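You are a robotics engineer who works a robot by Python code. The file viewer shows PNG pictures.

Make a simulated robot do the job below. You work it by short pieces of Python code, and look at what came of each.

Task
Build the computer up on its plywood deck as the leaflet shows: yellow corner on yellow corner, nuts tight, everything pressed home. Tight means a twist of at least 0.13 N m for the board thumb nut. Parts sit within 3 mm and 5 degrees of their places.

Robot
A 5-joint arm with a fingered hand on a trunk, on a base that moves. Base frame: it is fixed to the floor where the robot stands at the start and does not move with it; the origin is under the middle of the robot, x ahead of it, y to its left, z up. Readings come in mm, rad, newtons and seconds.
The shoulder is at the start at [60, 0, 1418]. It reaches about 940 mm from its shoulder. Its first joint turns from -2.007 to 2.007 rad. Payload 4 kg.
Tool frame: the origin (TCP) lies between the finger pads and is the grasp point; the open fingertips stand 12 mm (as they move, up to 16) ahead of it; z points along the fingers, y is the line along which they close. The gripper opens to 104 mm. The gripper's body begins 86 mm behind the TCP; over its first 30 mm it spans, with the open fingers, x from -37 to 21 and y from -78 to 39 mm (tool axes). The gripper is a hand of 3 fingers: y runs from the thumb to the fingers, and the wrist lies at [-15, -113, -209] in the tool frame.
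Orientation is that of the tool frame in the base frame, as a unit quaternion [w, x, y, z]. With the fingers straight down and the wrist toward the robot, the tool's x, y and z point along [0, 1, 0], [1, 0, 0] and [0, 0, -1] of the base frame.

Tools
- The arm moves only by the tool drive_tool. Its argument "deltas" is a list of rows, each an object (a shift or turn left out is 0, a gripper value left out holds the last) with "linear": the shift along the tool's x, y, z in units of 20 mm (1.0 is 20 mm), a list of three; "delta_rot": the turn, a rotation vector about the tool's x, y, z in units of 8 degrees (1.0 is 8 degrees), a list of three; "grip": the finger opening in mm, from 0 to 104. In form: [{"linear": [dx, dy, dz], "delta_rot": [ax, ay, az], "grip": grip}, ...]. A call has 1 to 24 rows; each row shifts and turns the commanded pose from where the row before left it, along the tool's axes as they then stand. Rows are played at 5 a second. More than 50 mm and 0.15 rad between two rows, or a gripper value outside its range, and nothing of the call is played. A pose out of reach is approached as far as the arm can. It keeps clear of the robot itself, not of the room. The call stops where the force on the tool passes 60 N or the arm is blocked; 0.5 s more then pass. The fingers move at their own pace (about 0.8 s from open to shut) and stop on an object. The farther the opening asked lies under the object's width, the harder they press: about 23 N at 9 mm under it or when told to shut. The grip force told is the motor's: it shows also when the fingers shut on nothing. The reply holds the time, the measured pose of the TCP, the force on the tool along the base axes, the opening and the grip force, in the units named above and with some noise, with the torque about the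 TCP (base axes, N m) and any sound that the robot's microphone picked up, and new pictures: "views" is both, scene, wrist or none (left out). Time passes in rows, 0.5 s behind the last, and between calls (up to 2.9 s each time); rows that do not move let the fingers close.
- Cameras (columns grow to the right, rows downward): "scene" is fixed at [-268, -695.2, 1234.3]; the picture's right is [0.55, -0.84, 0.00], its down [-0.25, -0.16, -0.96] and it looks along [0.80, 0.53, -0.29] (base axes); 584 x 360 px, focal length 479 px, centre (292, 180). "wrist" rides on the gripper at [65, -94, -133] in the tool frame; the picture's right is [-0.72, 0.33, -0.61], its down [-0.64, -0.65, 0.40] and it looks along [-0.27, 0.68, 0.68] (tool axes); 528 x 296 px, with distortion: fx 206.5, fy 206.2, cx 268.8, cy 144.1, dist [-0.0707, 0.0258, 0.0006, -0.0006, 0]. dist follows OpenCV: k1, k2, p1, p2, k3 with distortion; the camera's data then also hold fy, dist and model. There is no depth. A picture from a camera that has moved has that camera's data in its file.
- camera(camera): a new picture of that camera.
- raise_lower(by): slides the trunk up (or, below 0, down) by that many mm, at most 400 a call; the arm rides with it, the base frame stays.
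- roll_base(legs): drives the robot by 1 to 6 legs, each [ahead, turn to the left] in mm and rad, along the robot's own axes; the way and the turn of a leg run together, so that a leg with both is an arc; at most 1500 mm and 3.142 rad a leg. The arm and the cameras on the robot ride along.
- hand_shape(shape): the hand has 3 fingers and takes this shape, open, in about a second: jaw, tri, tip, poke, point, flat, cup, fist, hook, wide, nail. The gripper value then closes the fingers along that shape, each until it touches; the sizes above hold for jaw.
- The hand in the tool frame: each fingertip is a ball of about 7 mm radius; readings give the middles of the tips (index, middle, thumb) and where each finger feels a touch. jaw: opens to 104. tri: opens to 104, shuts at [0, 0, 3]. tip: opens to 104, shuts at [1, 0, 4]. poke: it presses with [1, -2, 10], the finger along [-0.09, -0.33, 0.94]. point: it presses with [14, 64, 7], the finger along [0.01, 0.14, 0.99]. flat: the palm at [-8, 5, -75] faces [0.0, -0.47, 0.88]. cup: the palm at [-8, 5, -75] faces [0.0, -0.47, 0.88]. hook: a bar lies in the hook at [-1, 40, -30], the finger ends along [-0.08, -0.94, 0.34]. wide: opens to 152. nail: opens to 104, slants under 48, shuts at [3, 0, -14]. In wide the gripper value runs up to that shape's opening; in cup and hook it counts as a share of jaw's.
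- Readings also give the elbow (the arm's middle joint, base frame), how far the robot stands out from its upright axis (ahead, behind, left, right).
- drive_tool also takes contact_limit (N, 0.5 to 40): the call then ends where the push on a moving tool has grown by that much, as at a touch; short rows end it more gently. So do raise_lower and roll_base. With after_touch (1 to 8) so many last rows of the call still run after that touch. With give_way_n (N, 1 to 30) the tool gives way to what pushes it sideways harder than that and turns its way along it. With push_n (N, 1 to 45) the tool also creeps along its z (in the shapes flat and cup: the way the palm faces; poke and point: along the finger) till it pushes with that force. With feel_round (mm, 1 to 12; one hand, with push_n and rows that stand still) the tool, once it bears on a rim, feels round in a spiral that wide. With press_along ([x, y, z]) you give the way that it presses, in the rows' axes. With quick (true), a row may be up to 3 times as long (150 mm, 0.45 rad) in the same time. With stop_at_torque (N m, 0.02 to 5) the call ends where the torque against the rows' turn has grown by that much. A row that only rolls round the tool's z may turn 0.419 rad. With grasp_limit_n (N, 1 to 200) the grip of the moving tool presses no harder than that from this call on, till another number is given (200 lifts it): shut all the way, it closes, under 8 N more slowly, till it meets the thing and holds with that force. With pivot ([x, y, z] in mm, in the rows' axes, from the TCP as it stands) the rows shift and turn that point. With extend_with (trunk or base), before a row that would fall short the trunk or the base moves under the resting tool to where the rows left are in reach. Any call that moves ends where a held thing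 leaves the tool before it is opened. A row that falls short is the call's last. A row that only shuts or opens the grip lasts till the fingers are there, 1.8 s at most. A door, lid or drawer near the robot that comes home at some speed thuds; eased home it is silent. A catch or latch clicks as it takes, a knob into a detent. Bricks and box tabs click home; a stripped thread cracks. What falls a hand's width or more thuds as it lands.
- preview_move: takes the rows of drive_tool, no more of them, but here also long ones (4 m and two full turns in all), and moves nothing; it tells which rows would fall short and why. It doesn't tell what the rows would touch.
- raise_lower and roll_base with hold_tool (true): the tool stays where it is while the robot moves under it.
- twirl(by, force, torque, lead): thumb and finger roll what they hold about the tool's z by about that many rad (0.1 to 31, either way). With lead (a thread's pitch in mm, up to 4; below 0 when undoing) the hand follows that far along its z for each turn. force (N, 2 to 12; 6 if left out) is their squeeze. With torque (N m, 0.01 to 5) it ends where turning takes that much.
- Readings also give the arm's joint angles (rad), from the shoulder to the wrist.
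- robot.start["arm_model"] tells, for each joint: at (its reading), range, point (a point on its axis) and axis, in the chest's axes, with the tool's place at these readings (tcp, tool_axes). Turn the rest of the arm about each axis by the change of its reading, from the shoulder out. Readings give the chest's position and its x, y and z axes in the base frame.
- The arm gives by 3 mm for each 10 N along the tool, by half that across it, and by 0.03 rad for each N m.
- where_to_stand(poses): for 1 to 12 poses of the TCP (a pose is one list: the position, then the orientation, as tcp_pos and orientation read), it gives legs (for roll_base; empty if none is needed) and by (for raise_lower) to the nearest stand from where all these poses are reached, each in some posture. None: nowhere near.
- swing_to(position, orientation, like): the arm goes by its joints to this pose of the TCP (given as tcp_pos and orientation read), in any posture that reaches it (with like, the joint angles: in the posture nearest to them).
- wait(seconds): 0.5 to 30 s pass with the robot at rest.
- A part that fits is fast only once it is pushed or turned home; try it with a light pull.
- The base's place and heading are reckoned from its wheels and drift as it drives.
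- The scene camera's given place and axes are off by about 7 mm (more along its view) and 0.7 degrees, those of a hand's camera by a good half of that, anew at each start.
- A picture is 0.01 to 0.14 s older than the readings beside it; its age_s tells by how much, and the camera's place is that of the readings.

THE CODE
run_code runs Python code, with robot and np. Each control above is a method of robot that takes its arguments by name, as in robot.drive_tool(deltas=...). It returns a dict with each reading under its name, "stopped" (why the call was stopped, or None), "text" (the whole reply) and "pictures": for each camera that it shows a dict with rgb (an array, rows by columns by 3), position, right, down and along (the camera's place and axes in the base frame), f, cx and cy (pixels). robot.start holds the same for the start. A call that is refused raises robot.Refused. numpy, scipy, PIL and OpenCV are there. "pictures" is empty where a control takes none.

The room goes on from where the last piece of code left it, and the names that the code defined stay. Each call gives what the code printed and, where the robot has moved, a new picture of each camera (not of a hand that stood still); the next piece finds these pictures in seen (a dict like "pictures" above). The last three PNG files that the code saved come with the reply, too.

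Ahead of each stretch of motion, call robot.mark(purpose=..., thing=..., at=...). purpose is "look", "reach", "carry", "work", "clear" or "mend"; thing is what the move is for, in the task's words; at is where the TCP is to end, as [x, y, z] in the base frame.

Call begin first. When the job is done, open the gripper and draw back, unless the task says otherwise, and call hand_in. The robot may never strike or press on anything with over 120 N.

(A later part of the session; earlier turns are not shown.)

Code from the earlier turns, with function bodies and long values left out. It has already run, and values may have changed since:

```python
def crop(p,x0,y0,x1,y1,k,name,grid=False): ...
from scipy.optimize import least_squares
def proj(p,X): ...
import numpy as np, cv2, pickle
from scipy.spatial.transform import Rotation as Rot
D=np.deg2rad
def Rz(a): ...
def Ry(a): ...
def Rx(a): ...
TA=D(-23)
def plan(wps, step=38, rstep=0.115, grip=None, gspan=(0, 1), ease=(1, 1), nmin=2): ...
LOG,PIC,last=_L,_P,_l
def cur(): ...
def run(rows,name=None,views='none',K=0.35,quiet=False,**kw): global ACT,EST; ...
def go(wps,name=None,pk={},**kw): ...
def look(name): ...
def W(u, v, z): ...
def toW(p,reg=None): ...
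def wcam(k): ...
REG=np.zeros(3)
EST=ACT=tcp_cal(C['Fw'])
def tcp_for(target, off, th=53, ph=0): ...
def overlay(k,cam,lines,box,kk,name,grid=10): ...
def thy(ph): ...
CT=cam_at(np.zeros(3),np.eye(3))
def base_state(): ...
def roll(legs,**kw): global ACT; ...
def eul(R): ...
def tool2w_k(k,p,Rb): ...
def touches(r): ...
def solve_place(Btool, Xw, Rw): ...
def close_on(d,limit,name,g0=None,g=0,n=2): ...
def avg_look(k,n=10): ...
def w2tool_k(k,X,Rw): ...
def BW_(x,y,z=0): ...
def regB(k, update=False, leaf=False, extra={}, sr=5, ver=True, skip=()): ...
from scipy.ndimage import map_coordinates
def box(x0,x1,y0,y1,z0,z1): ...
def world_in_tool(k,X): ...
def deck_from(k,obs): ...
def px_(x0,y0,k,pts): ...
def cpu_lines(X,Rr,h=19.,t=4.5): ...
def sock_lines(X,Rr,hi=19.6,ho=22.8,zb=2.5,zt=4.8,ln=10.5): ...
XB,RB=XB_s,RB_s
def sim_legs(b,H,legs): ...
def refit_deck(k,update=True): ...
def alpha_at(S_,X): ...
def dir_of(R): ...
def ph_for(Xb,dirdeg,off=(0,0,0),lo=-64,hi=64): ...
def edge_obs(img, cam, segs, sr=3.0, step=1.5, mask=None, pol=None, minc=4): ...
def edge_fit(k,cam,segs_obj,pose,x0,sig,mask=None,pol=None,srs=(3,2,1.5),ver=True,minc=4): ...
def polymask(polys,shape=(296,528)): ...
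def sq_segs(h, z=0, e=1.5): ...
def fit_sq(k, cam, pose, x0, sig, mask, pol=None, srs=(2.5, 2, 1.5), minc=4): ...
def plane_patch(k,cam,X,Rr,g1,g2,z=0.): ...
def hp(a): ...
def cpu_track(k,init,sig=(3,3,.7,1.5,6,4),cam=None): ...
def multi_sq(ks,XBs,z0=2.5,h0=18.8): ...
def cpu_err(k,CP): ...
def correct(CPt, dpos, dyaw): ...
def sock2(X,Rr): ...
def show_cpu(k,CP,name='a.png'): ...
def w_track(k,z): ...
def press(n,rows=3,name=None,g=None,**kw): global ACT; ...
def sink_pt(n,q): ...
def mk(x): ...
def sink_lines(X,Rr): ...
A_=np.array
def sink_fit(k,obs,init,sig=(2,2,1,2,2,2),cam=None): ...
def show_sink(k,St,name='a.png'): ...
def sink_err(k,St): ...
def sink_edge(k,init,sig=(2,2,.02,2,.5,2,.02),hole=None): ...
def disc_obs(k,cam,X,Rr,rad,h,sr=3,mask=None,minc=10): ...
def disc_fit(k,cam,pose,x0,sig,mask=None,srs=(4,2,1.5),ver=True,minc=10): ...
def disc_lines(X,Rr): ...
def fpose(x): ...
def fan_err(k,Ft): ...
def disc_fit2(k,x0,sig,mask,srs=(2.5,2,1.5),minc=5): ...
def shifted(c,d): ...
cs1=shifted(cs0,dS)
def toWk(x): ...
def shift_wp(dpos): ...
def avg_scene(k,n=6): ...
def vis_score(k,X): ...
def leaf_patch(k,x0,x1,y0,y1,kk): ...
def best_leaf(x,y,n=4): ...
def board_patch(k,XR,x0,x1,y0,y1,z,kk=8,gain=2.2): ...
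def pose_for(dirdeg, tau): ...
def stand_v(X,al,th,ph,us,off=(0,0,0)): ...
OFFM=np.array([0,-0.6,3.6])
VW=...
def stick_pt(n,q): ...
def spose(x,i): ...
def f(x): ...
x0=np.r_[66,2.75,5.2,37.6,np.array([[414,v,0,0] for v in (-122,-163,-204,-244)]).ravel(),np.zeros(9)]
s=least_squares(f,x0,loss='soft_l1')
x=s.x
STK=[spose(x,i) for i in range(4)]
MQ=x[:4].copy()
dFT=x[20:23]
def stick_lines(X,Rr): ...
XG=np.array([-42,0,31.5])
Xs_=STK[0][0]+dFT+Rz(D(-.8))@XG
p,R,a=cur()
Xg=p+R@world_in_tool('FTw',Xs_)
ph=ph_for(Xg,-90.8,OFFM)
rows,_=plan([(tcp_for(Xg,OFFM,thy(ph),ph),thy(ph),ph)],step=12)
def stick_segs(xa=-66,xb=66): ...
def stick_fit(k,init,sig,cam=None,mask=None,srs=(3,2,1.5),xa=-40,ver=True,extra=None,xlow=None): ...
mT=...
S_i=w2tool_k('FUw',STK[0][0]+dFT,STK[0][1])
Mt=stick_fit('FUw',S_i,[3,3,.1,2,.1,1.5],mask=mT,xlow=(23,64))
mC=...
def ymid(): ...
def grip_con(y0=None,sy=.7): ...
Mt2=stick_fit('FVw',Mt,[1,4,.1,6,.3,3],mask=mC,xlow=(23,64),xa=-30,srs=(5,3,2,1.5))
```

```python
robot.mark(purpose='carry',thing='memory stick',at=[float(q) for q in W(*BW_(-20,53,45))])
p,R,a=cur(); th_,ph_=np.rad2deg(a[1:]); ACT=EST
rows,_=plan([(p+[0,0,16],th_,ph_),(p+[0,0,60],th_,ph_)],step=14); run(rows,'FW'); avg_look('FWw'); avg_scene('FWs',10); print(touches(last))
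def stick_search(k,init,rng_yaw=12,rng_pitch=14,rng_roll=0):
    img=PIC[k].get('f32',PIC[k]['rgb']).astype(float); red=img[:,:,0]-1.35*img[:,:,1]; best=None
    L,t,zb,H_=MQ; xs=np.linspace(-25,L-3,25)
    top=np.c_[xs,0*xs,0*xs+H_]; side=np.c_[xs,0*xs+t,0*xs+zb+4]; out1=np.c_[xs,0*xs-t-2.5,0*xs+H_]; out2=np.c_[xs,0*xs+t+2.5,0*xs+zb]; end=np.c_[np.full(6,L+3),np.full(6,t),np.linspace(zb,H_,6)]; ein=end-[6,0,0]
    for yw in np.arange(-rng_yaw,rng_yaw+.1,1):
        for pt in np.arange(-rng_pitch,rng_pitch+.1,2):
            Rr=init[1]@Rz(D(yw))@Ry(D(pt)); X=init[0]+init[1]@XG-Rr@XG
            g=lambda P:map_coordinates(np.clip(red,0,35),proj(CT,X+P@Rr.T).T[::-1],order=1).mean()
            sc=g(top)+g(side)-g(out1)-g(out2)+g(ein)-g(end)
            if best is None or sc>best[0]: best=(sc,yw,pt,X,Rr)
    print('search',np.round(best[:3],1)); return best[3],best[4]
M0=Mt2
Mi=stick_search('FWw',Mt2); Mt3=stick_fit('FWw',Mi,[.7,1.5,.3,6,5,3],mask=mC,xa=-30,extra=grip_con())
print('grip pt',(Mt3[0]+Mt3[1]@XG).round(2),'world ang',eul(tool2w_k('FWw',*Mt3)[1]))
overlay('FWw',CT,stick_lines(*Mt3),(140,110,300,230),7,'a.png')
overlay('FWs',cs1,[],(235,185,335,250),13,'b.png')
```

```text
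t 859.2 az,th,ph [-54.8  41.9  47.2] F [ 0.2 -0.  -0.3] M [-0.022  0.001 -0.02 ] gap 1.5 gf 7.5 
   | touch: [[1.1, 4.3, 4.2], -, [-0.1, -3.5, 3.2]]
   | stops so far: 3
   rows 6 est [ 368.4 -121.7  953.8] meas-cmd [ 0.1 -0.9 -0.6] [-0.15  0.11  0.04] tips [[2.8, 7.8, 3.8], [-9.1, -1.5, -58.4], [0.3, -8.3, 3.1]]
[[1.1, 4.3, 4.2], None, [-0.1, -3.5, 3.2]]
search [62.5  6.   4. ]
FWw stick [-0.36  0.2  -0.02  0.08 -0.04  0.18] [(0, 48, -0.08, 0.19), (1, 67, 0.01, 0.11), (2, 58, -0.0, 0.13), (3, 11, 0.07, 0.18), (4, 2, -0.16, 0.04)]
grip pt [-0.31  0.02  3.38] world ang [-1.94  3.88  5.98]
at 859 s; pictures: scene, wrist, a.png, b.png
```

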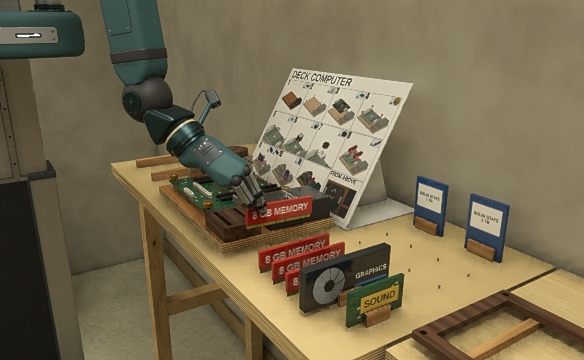

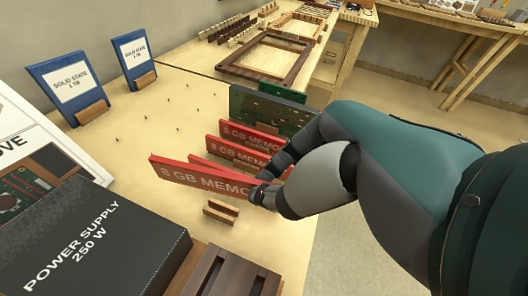

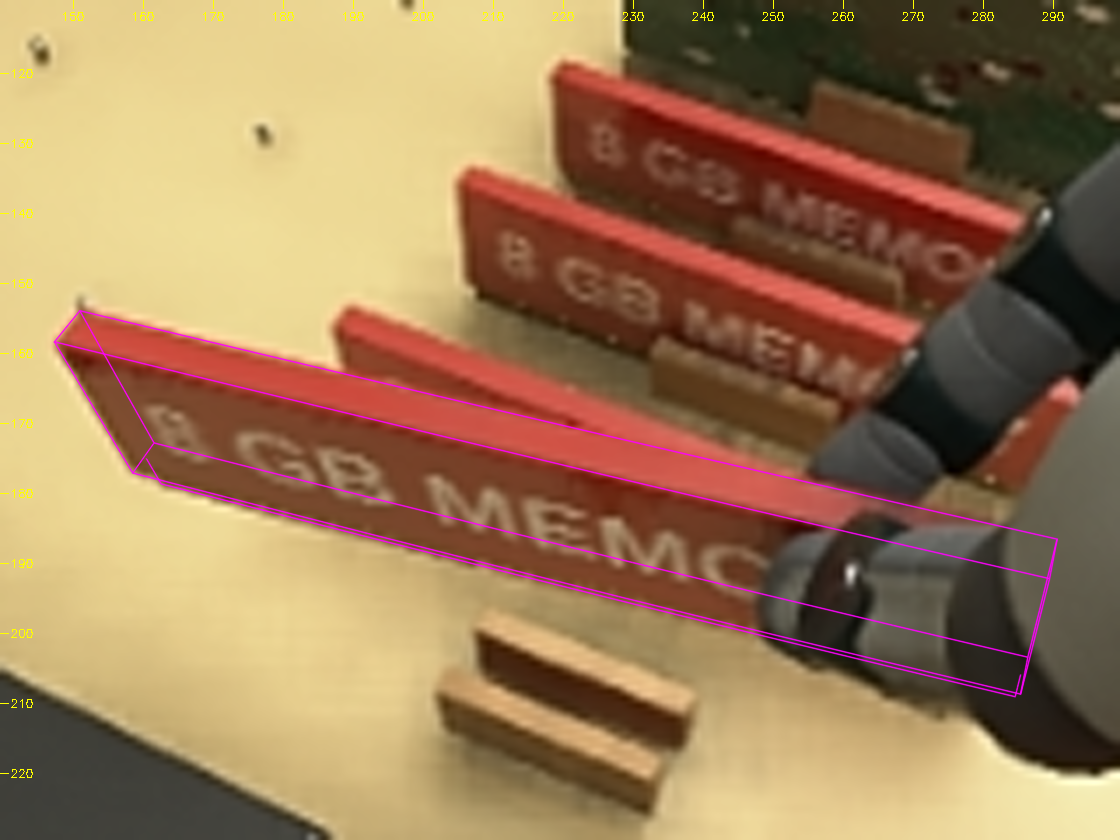

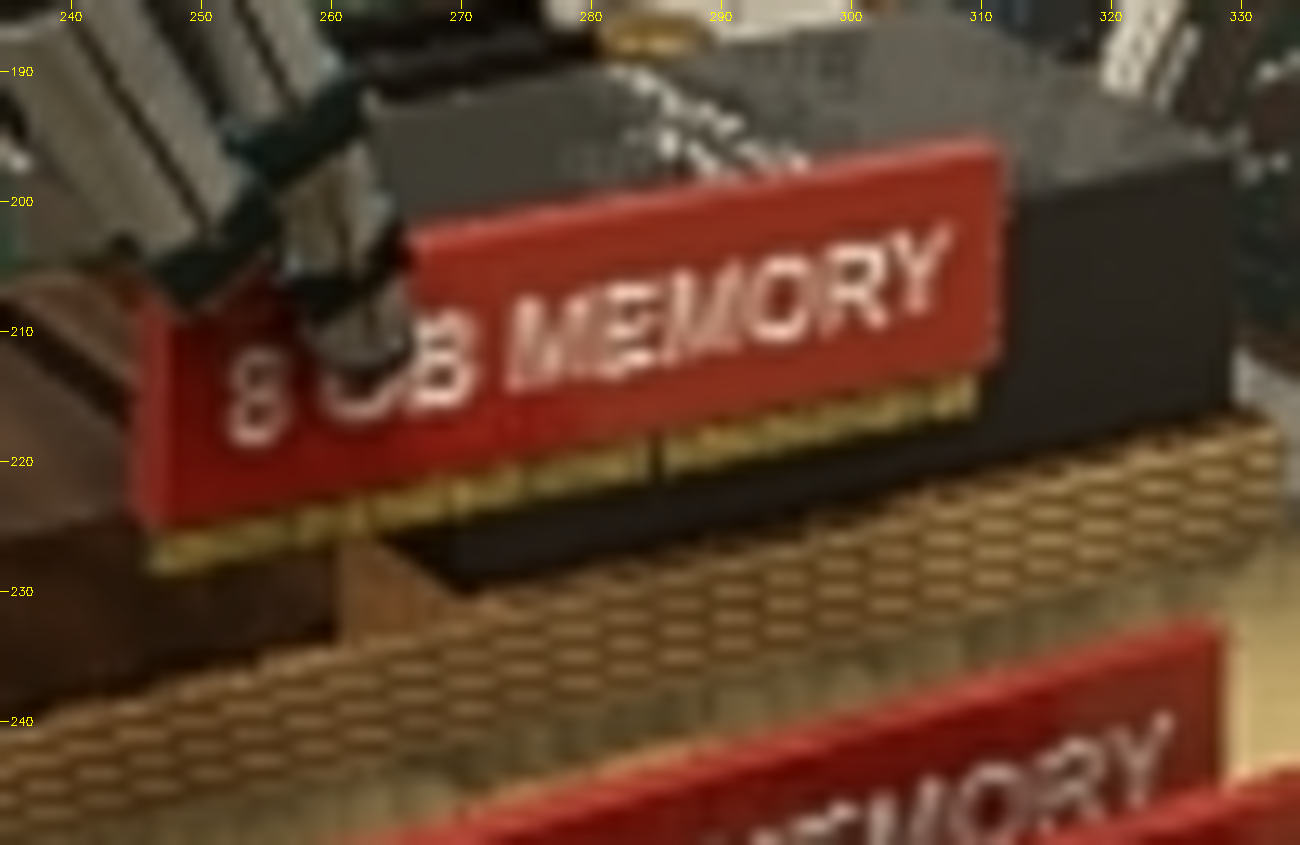

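```python
import inspect
names=[n for n,v in globals().items() if callable(v) and getattr(v,'__module__',None) in (None,'__main__','builtins') and hasattr(v,'__code__')]
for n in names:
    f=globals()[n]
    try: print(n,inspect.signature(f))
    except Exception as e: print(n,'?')
print(last['text'] if isinstance(last,dict) else last)
print('Mt3',Mt3); print('Mt2',Mt2); print('XB',XB,'RB',RB)
```

```text
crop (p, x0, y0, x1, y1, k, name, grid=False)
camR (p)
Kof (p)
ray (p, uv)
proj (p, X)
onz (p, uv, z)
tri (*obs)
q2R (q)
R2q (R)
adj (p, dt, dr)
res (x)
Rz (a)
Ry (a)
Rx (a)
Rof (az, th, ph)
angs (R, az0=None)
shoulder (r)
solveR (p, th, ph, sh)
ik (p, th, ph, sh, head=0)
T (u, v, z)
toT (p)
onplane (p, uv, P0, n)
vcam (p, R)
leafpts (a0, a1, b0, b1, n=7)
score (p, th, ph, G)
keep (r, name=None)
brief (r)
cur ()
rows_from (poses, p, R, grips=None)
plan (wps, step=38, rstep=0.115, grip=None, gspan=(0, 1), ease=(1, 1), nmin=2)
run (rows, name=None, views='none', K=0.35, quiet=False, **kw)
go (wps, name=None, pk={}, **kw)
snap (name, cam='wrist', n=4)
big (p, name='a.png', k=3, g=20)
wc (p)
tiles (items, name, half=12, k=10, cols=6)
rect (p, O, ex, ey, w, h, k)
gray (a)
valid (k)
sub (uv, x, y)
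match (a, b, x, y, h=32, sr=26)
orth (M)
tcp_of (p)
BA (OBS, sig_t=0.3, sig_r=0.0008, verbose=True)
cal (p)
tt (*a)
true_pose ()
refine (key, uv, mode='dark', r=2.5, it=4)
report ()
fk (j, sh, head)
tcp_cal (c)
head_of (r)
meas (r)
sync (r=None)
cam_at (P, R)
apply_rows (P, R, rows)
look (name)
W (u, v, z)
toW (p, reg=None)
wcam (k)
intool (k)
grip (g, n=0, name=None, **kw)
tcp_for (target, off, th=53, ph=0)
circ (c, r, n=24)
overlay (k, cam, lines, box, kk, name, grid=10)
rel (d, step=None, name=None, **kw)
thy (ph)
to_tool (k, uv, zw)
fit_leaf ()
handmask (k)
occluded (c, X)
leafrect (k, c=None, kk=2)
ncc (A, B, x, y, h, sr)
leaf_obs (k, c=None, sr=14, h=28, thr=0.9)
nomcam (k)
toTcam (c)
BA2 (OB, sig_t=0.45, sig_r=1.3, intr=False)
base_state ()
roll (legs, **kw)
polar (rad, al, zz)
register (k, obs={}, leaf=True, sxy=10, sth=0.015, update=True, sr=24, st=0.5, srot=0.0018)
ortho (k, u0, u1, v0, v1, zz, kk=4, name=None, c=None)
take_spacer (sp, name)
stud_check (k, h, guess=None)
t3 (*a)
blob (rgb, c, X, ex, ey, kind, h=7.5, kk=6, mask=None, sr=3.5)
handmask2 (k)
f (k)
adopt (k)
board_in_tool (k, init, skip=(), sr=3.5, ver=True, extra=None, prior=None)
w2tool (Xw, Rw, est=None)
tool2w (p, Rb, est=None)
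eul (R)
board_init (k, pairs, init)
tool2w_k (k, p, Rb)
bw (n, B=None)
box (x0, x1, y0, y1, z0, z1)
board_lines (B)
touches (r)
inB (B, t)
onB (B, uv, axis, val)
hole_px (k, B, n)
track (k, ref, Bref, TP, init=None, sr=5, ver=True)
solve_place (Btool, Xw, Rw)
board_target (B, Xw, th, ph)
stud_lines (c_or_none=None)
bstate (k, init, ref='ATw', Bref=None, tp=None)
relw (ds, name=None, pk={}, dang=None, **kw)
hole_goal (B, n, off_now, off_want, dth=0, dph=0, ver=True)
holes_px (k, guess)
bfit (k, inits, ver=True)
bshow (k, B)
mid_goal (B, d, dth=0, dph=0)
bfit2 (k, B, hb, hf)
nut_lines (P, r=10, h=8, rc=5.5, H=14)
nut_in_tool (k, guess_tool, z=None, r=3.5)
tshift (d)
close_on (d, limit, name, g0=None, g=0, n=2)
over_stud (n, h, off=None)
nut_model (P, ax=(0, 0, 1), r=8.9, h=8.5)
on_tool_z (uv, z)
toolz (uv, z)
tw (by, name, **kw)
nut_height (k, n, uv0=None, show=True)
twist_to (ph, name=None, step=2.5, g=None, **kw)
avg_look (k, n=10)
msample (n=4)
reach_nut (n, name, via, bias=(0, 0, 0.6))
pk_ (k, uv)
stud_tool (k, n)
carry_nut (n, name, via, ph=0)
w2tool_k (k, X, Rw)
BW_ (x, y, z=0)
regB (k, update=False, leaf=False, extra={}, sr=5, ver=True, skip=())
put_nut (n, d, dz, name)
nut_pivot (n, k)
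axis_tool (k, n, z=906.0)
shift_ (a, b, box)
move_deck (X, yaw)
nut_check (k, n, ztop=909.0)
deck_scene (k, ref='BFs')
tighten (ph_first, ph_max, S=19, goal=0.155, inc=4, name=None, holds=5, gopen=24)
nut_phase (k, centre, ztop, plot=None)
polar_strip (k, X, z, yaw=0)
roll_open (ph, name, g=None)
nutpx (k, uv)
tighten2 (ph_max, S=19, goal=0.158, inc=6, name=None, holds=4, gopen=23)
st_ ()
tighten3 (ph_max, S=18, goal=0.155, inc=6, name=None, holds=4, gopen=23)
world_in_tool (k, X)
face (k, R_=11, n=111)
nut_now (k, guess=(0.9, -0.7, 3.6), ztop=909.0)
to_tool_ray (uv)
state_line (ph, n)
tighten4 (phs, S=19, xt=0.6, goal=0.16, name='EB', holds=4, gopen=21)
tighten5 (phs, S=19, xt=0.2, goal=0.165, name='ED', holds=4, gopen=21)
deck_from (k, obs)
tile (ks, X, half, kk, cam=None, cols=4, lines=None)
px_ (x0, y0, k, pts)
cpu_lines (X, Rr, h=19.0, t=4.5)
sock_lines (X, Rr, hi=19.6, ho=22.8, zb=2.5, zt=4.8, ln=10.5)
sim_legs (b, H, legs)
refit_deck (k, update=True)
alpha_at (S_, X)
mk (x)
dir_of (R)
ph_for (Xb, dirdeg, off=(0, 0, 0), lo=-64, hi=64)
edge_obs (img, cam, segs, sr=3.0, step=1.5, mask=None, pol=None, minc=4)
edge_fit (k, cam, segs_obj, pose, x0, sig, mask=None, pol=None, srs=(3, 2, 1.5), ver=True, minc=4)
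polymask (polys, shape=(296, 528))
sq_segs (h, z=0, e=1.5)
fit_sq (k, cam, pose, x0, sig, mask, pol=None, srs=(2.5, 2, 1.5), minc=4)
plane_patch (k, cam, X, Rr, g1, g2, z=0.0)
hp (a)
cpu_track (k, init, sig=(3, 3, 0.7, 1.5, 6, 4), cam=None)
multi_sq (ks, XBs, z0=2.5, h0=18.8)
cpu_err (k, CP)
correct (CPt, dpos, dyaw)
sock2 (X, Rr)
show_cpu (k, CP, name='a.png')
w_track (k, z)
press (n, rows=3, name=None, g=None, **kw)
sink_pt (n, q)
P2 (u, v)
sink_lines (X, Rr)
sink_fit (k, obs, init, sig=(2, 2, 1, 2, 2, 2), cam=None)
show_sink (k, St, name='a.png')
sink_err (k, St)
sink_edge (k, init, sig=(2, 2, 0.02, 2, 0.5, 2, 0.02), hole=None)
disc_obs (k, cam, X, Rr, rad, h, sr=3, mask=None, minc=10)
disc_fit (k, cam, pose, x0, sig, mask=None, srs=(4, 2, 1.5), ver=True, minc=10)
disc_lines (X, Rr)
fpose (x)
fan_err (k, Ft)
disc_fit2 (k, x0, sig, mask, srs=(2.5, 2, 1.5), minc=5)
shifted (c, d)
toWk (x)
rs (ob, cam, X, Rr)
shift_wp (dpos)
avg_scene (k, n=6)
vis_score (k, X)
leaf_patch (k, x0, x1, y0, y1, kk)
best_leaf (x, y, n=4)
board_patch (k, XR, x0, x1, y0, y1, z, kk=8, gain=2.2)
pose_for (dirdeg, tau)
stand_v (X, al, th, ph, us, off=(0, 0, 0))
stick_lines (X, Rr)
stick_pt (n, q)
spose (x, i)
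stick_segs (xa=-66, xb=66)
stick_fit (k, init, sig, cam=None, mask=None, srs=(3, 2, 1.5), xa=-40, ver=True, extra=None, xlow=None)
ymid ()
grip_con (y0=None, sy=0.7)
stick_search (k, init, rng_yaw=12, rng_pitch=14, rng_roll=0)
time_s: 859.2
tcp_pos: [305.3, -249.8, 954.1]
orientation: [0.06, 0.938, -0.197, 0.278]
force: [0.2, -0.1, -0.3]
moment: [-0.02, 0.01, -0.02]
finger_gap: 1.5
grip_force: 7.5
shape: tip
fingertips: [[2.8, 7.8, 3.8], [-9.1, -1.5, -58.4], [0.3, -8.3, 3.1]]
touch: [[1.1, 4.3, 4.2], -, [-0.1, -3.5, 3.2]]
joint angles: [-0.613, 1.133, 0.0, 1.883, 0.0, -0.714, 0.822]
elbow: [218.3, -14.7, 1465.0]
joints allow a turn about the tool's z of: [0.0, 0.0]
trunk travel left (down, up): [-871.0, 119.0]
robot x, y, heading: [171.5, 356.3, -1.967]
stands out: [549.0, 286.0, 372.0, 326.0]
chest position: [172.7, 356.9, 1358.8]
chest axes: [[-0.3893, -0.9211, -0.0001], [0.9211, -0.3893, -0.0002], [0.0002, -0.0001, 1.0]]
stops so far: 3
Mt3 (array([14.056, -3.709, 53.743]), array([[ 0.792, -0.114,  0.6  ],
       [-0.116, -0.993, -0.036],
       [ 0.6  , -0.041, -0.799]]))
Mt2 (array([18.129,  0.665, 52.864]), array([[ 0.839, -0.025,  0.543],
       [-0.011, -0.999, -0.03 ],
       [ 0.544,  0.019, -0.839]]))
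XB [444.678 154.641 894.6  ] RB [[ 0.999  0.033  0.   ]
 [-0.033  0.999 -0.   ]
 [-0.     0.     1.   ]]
at 859 s; pictures: none, as the robot has not moved
```

```python
import dis
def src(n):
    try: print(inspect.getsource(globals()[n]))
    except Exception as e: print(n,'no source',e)
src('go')
avg_look('GAw',6)
from PIL import Image
print(type(seen), seen.keys() if hasattr(seen,'keys') else None)
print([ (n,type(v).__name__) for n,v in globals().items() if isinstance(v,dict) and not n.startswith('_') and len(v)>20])
```

```text
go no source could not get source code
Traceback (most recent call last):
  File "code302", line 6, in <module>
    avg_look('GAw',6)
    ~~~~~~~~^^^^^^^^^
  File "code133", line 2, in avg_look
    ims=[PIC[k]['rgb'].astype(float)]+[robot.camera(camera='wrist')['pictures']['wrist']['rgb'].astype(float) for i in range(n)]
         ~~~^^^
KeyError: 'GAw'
at 859 s; pictures: none, as the robot has not moved
```

```python
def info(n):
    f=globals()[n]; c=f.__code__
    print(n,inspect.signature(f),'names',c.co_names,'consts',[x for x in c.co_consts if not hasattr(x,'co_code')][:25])
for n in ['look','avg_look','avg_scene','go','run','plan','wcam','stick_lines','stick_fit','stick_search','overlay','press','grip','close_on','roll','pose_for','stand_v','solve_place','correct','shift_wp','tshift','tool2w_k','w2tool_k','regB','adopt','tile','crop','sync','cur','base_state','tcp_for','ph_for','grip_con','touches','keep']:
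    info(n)
print(list(PIC.keys())[-12:])
```

```text
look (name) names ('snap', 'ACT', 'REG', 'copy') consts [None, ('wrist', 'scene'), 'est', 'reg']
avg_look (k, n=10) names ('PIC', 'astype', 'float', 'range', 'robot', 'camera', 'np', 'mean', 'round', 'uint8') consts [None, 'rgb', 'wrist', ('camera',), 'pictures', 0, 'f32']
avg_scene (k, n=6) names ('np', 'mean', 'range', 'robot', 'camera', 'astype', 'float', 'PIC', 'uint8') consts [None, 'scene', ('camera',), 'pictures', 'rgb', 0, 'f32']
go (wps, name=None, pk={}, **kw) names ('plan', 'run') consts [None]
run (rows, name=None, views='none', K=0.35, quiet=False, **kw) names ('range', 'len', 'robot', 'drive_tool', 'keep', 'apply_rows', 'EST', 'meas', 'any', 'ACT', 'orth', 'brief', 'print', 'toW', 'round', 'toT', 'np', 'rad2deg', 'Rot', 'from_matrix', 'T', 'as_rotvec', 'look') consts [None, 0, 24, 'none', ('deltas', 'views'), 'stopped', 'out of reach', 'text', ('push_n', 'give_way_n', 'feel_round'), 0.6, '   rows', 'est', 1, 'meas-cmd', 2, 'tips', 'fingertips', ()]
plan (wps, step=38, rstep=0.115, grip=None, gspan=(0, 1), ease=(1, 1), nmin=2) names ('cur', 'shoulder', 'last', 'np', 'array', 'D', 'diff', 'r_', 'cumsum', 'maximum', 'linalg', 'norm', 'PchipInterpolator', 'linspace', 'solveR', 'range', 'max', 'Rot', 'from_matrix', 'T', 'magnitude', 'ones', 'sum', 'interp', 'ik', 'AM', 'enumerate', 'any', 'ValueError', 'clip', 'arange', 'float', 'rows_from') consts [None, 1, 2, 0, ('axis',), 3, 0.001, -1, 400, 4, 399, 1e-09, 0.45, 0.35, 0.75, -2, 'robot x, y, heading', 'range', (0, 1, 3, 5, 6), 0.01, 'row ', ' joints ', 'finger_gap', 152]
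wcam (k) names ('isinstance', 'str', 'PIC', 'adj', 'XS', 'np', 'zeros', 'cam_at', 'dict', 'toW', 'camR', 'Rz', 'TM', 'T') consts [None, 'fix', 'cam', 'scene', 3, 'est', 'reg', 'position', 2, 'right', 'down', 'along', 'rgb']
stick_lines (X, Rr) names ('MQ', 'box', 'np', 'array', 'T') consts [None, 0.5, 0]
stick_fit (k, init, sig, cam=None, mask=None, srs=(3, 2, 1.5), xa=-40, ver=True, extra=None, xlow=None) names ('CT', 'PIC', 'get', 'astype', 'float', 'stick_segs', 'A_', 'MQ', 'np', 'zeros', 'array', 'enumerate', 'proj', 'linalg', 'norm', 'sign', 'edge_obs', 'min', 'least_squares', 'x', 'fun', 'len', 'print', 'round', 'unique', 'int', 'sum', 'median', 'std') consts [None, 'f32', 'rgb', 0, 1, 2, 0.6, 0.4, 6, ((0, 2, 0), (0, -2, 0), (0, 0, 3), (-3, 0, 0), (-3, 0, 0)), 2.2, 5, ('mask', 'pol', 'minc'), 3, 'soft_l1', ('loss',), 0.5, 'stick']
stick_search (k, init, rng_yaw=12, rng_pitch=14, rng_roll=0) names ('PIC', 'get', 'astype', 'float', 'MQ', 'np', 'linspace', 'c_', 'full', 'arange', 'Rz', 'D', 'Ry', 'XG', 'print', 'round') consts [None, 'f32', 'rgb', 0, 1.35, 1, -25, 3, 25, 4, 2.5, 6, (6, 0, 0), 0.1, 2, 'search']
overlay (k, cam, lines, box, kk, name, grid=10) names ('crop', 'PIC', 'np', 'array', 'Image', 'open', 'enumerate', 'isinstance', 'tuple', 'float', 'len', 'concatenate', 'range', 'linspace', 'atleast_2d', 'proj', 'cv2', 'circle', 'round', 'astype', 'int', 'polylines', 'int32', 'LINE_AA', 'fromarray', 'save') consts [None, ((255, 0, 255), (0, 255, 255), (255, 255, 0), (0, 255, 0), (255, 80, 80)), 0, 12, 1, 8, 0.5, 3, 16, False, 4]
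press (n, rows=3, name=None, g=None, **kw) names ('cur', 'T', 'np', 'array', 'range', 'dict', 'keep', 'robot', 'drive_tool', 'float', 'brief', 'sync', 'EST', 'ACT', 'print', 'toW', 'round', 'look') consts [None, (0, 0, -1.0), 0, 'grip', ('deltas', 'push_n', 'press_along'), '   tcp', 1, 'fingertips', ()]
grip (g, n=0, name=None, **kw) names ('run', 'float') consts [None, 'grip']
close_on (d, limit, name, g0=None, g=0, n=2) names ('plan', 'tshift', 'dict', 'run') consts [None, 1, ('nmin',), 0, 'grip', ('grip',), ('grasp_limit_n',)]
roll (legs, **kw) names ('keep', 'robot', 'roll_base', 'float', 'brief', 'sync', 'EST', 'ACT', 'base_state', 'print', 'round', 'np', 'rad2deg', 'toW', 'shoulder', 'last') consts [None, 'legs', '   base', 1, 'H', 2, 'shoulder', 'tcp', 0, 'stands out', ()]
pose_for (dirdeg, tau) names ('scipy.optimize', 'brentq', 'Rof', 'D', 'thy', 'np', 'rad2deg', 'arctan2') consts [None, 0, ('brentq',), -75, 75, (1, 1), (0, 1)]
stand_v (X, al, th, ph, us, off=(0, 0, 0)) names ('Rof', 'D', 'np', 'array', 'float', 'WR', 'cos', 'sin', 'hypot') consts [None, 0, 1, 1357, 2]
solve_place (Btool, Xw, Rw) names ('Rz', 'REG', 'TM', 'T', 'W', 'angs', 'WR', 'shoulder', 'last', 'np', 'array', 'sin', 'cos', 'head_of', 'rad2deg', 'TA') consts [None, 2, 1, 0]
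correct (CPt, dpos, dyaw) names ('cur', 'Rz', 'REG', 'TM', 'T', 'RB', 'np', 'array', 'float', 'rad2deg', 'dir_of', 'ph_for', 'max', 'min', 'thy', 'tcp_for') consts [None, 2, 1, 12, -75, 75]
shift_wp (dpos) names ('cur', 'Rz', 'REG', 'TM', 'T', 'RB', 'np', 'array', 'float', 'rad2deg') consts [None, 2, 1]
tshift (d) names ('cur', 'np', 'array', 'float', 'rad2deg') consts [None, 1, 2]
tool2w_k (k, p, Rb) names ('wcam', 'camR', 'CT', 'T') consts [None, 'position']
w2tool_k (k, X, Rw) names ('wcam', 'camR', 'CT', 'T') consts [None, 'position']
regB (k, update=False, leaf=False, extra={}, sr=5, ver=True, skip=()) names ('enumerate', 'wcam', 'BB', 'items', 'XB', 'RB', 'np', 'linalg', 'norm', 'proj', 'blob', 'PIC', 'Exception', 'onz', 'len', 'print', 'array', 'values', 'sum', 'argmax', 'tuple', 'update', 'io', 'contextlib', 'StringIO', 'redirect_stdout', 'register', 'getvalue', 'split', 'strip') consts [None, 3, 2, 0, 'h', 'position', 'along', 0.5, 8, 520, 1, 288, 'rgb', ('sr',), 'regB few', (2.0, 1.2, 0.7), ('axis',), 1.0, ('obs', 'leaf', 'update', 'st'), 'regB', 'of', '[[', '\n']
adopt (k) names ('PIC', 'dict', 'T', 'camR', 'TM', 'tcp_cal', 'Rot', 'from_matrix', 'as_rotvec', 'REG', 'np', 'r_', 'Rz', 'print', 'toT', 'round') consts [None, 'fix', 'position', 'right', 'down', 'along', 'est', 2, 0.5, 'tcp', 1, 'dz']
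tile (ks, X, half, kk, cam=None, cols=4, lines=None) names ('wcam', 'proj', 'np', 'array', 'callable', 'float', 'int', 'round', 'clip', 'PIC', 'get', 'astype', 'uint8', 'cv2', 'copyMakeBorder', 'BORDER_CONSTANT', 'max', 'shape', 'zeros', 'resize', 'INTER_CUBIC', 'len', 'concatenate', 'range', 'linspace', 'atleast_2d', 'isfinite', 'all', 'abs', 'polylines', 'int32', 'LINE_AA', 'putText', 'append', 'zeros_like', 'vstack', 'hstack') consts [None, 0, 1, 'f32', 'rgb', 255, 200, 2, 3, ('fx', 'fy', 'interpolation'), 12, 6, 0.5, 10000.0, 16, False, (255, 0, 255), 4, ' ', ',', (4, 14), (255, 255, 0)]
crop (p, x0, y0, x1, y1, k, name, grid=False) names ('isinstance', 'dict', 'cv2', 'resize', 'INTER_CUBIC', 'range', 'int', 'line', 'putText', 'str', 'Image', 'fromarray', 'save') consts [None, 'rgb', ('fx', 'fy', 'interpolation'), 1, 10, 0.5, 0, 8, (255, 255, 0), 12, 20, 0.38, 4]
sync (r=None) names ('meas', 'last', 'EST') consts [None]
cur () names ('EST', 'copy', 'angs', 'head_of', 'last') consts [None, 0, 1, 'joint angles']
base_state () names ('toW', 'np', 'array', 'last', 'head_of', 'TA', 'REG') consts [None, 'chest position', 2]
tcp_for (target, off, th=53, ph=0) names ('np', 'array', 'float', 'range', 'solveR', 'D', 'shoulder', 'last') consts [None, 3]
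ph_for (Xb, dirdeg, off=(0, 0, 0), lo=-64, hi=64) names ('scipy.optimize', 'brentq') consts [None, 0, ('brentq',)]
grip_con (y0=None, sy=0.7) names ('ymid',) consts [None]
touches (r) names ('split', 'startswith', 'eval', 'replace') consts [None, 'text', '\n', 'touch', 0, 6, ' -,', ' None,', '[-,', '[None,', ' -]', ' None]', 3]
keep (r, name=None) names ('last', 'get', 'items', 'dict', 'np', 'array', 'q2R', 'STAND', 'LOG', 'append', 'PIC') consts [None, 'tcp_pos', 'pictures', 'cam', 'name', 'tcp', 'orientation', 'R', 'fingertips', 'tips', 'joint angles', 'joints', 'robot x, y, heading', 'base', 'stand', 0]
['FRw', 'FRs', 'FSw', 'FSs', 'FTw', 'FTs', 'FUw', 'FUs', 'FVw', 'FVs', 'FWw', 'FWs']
at 859 s; pictures: none, as the robot has not moved
```

```python
overlay('FWw',CT,stick_lines(*Mt3),(0,0,528,296),2.5,'a.png',grid=0)
crop(PIC['FWs'],0,0,584,360,2,'b.png')
print(CT.keys(), CT['position'])
print(cur(), toW(cur()[0]))
print(base_state(), REG)
```

```text
dict_keys(['f', 'fy', 'cx', 'cy', 'dist', 'position', 'right', 'down', 'along']) [  66.836  -95.973 -137.042]
(array([ 305.369, -250.048,  953.808]), array([[ 0.767, -0.402,  0.5  ],
       [-0.336, -0.915, -0.221],
       [ 0.547,  0.002, -0.837]]), (np.float64(-1.3576721353988535), np.float64(0.7309611444487265), np.float64(0.824951854884509))) [ 368.364 -121.694  953.808]
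(array([  9.263, 385.291]), np.float64(-1.5695919770317266)) [13.749  5.802  0.   ]
at 859 s; pictures: a.png, b.png
```

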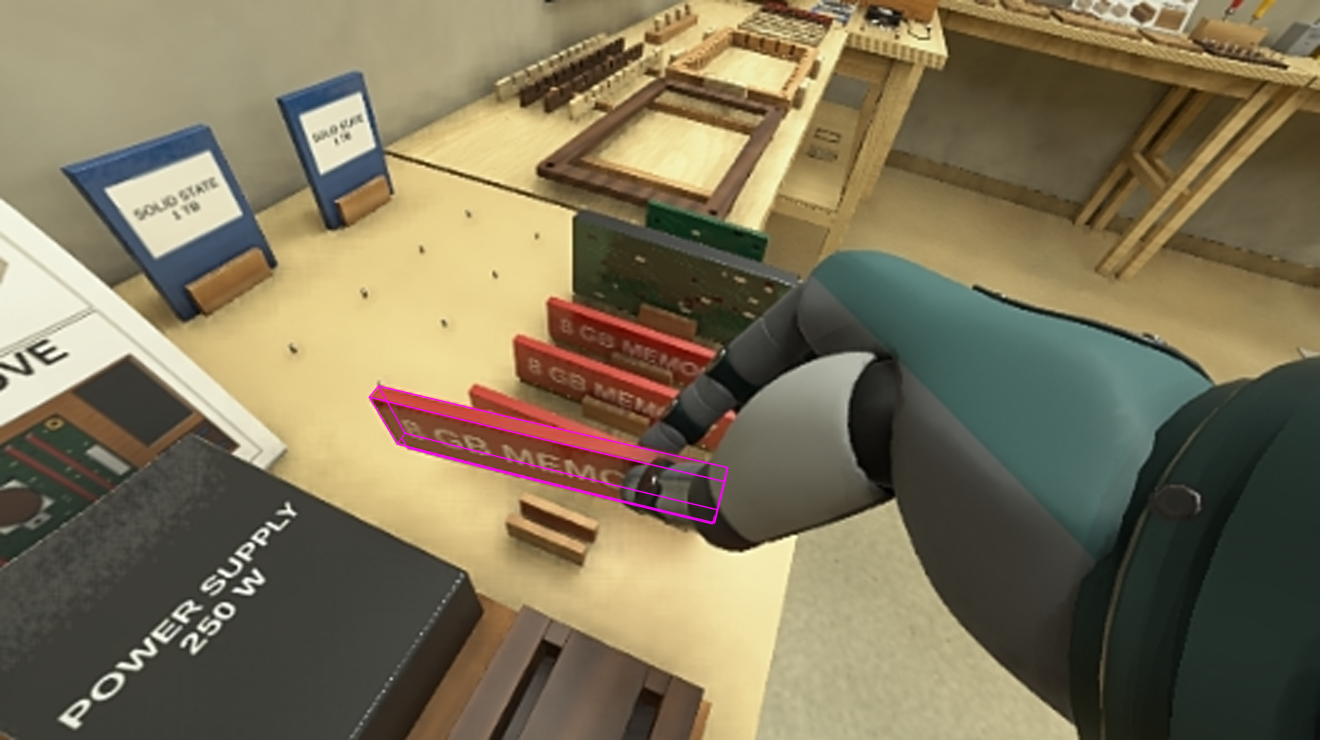

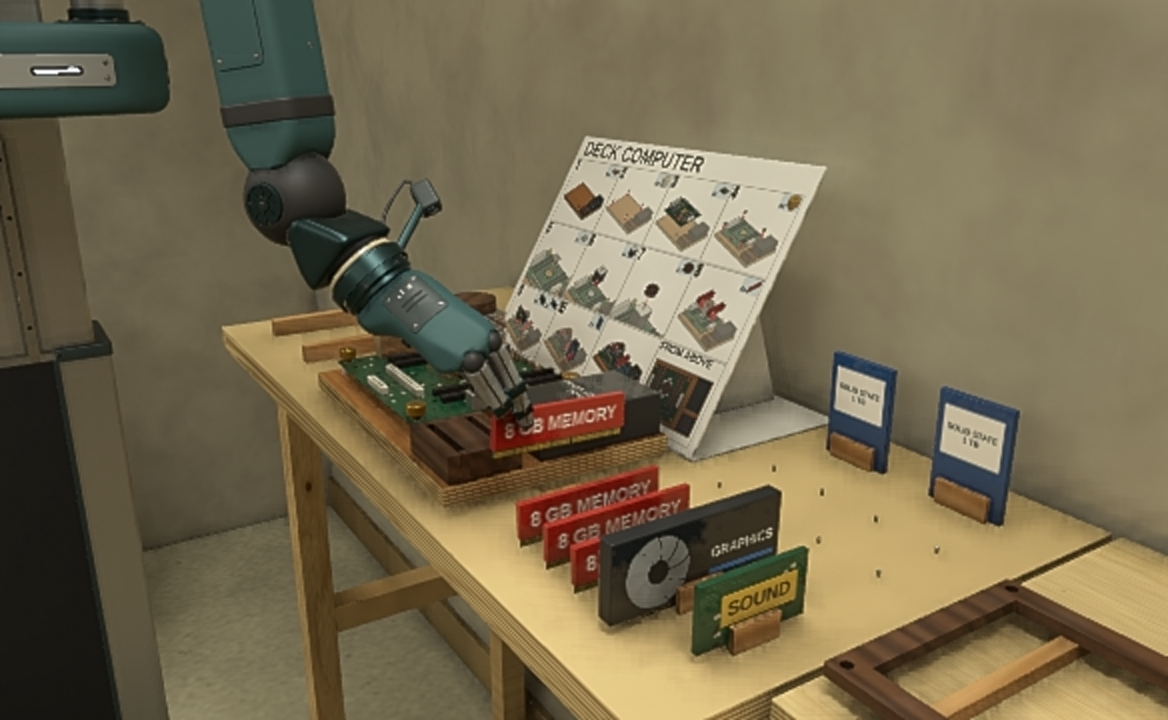

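```python
for pit in (0,3,6):
    Rw=RB@Ry(D(-pit))
    Xw=BW_(22,53,12)
    out=solve_place(Mt3,Xw,Rw)
    print(pit,Rw[:,0].round(3),[np.round(o,1) for o in out], toW(out[0]).round(1))
print(type(LOG[-1]), LOG[-1].keys() if isinstance(LOG[-1],dict) else LOG[-1])
print(tool2w_k('FWw',*Mt3), eul(tool2w_k('FWw',*Mt3)[1]))
```

```text
0 [ 0.999 -0.033  0.   ] [array([486.1,  31.9, 941. ]), np.float64(41.3), np.float64(53.0), np.float64(-58.9), np.float64(258.1), np.float64(-500.7)] [424.7 208.5 941. ]
3 [ 0.998 -0.033  0.052] [array([484.5,  32.7, 938.7]), np.float64(39.6), np.float64(56.3), np.float64(-56.8), np.float64(244.4), np.float64(-446.8)] [422.9 208.5 938.7]
6 [ 0.994 -0.033  0.105] [array([483. ,  33.3, 936.2]), np.float64(37.9), np.float64(59.4), np.float64(-54.8), np.float64(231.6), np.float64(-402.7)] [421.3 208.6 936.2]
<class 'dict'> dict_keys(['position', 'right', 'down', 'along', 'f', 'cx', 'cy', 'age_s', 'rgb', 'cam', 'name', 'tcp', 'R', 'tips', 'joints', 'base', 'stand', 'est', 'reg', 'f32'])
(array([ 409.562, -118.594,  916.489]), array([[ 0.992, -0.105,  0.066],
       [ 0.103,  0.994,  0.037],
       [-0.069, -0.03 ,  0.997]])) [-1.94  3.88  5.98]
at 859 s; pictures: none, as the robot has not moved
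```

```python
prev=None
for p in LOG:
    if p.get('cam')!='wrist' or 'reg' not in p: continue
    b=p['base']
    w=toW(np.array([b[0],b[1],0.]),p['reg'])
    key=(round(w[0]/10),round(w[1]/10),round(b[2],1))
    if key!=prev: print(p['name'],w[:2].round(0),round(np.rad2deg(b[2]-TA),1))
    prev=key
```

```text
A [-4.  2.] 23.0
Q [  1. 523.] -89.8
R [ -7. 524.] -89.8
AG [-13. 883.] 25.4
AI [400. 967.] 0.1
AO [365. 972.] -0.2
AP [366. 973.] -0.2
AY [365. 973.] -0.2
BA [367. 973.] -0.2
BF [-37. -14.] -56.0
BG [-25. -12.] -56.0
BJ [-26. -16.] -56.0
BK [-24. -15.] -56.0
BL [-25. -15.] -56.0
BM [-25. -15.] -56.0
BN [-25. -16.] -56.0
BP [-25. -17.] -56.0
BQ [-24. -13.] -56.0
BS [-24. -16.] -56.0
BV [-26. -15.] -56.0
BY [-24. -18.] -56.0
BZ [-26. -14.] -56.0
CA [-26. -15.] -56.0
CC [-25. -15.] -56.0
CE [-26. -15.] -56.0
CG [-25. -18.] -56.0
CH [-25. -17.] -56.0
CK [-26. -14.] -56.0
CM [-25. -17.] -56.0
CN [-25. -14.] -56.0
CO [-26. -15.] -56.0
CP [-23. -15.] -56.0
CQ [-23. -17.] -56.0
CW [-25. -15.] -56.0
CX [-26. -15.] -56.0
CY [-24. -17.] -56.0
DJ [-25. -15.] -56.0
DK [-27. -14.] -56.0
DL [-23. -19.] -56.0
DM [-26. -15.] -56.0
DN [-25. -11.] -56.0
DO [-26.  -9.] -56.0
DW [  4. -59.] -56.5
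DY [  7. -62.] -56.5
EB [  8. -65.] -56.5
EG [  9. -64.] -56.5
EI [  8. -65.] -56.5
EK [123. 797.] -140.8
EL [121. 794.] -140.5
EM [ 401. 1083.] -125.5
ER [286. 925.] -125.4
ES [283. 925.] -125.4
EV [285. 926.] -125.4
EW [285. 925.] -125.4
EX [285. 925.] -125.4
EY [286. 926.] -125.4
FA [103. 141.] -68.4
FF [ -1. 419.] -68.4
FT [  8. 384.] -89.7
at 859 s; pictures: none, as the robot has not moved
```

```python
robot.mark(purpose='carry',thing='memory stick',at=[float(x) for x in W(421,208.6,936)])
go([(W(378,-124,990),41.5,48.5),(W(405,-150,1025),39.5,53)],None,pk=dict(step=24,rstep=0.06))
roll([[-400,0]])
look('GA'); avg_look('GAw',6)
print(last['fingertips'],touches(last))
overlay('GAw',CT,stick_lines(*Mt3),(0,0,528,296),2.5,'a.png',grid=0)
crop(PIC['GAs'],0,0,584,360,2,'b.png')
```

```text
t 861.6 az,th,ph [-53.6  39.4  53.1] F [0.4 0.3 0.2] M [-0.026  0.011  0.   ] gap 0.8 gf 7.9 
   | touch: [[0.4, 4.4, 4.1], -, [0.9, -3.5, 2.3]]
   | stops so far: 3
   rows 6 est [ 404.9 -150.  1024.6] meas-cmd [-0.2  0.  -1.1] [-0.03 -0.1  -0.02] tips [[2.8, 7.8, 3.8], [-9.1, -1.5, -58.4], [1.9, -8.1, 2.6]]
t 864.2 az,th,ph [-53.8  39.6  53.1] F [-0.5  0.5  0.6] M [ 0.022 -0.001 -0.02 ] gap 0.8 gf 7.4 
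   | touch: [[1.4, 3.3, 4.5], -, [0.5, -3.6, 3.1]]
   | stops so far: 3
   base [  9.9 787.5] H -89.97 shoulder [   9.7  727.5 1357.8] tcp [ 404.7  252.3 1024.3] [577.0, 286.0, 410.0, 326.0]
[[2.8, 7.8, 3.8], [-9.1, -1.5, -58.4], [1.9, -8.1, 2.6]] [[1.4, 3.3, 4.5], None, [0.5, -3.6, 3.1]]
at 864 s; pictures: scene, wrist, a.png, b.png
```

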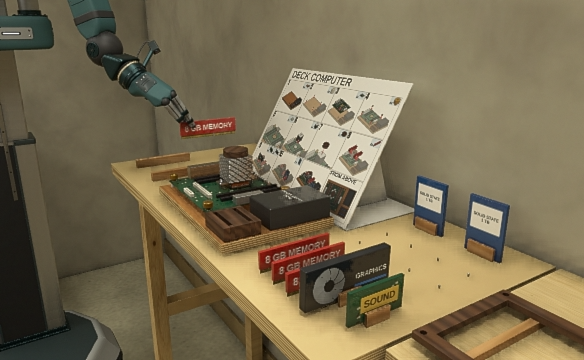

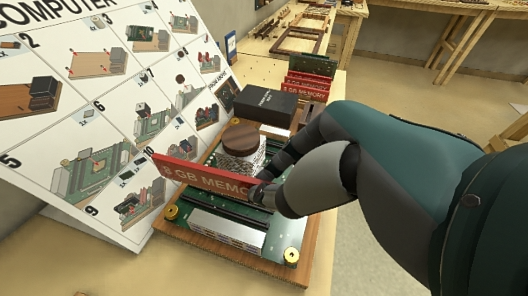

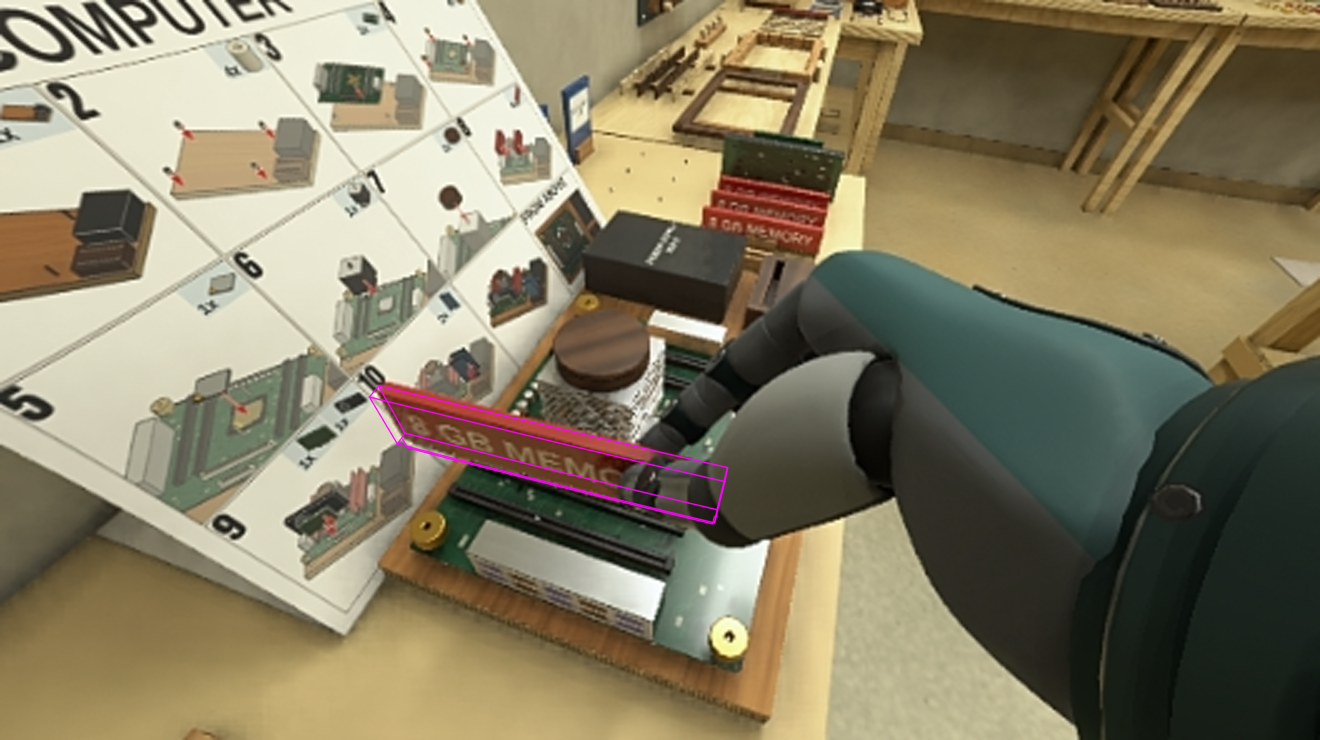

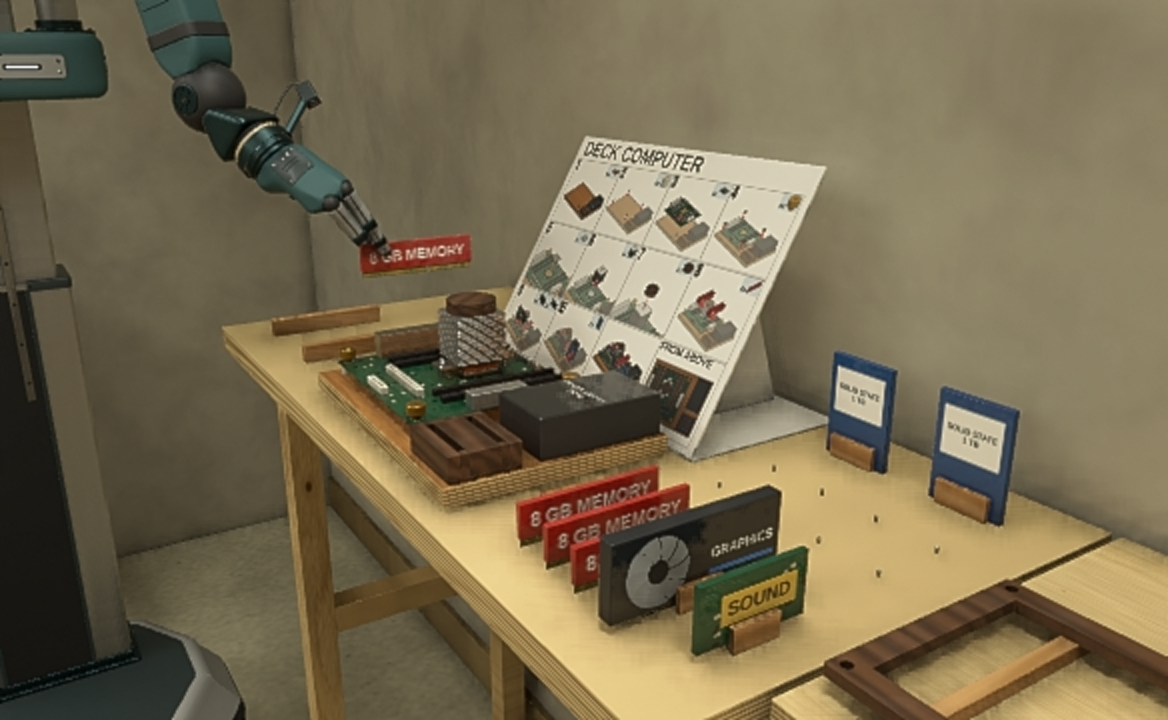

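```python
regB('GAw',update=False,leaf=True)
M0=stick_search('GAw',Mt3)
print(M0)
M4=stick_fit('GAw',M0,(2,2,2,3,3,3),mask=mC,xa=-30,extra=grip_con())
print(M4)
X,R=tool2w_k('GAw',*M4[:2]); print(X,eul(R))
overlay('GAw',CT,stick_lines(*M4[:2]),(130,130,310,230),7,'a.png',grid=0)
crop(PIC['GAw'],130,130,310,230,7,'b.png')
```

```text
regB 7 of 7 reg GAw leaf 92 drift [0. 0.] -0.0 extra [-0.01  0.21  0.21] [ 1.1 -0.7  0.7] rms 0.1    tcp [ 403.5  251.  1024.3] shoulder [   9.7  727.5 1357.8] H -89.97
search [77.2 -3.   2. ]
(array([12.498, -1.396, 54.278]), array([[ 0.775, -0.073,  0.627],
       [-0.063, -0.997, -0.038],
       [ 0.628, -0.009, -0.778]]))
GAw stick [-0.77  1.32  2.48  1.57 -0.15  0.5 ] [(0, 64, -0.11, 0.09), (1, 65, 0.11, 0.09), (2, 55, 0.06, 0.2), (3, 13, 0.02, 0.13), (4, 2, 0.04, 0.02)]
(array([13.408, -3.998, 51.793]), array([[ 0.776, -0.062,  0.627],
       [-0.071, -0.997, -0.011],
       [ 0.626, -0.036, -0.779]]))
[445.986 253.116 991.379] [0.2  0.81 0.78]
at 864 s; pictures: a.png, b.png
```

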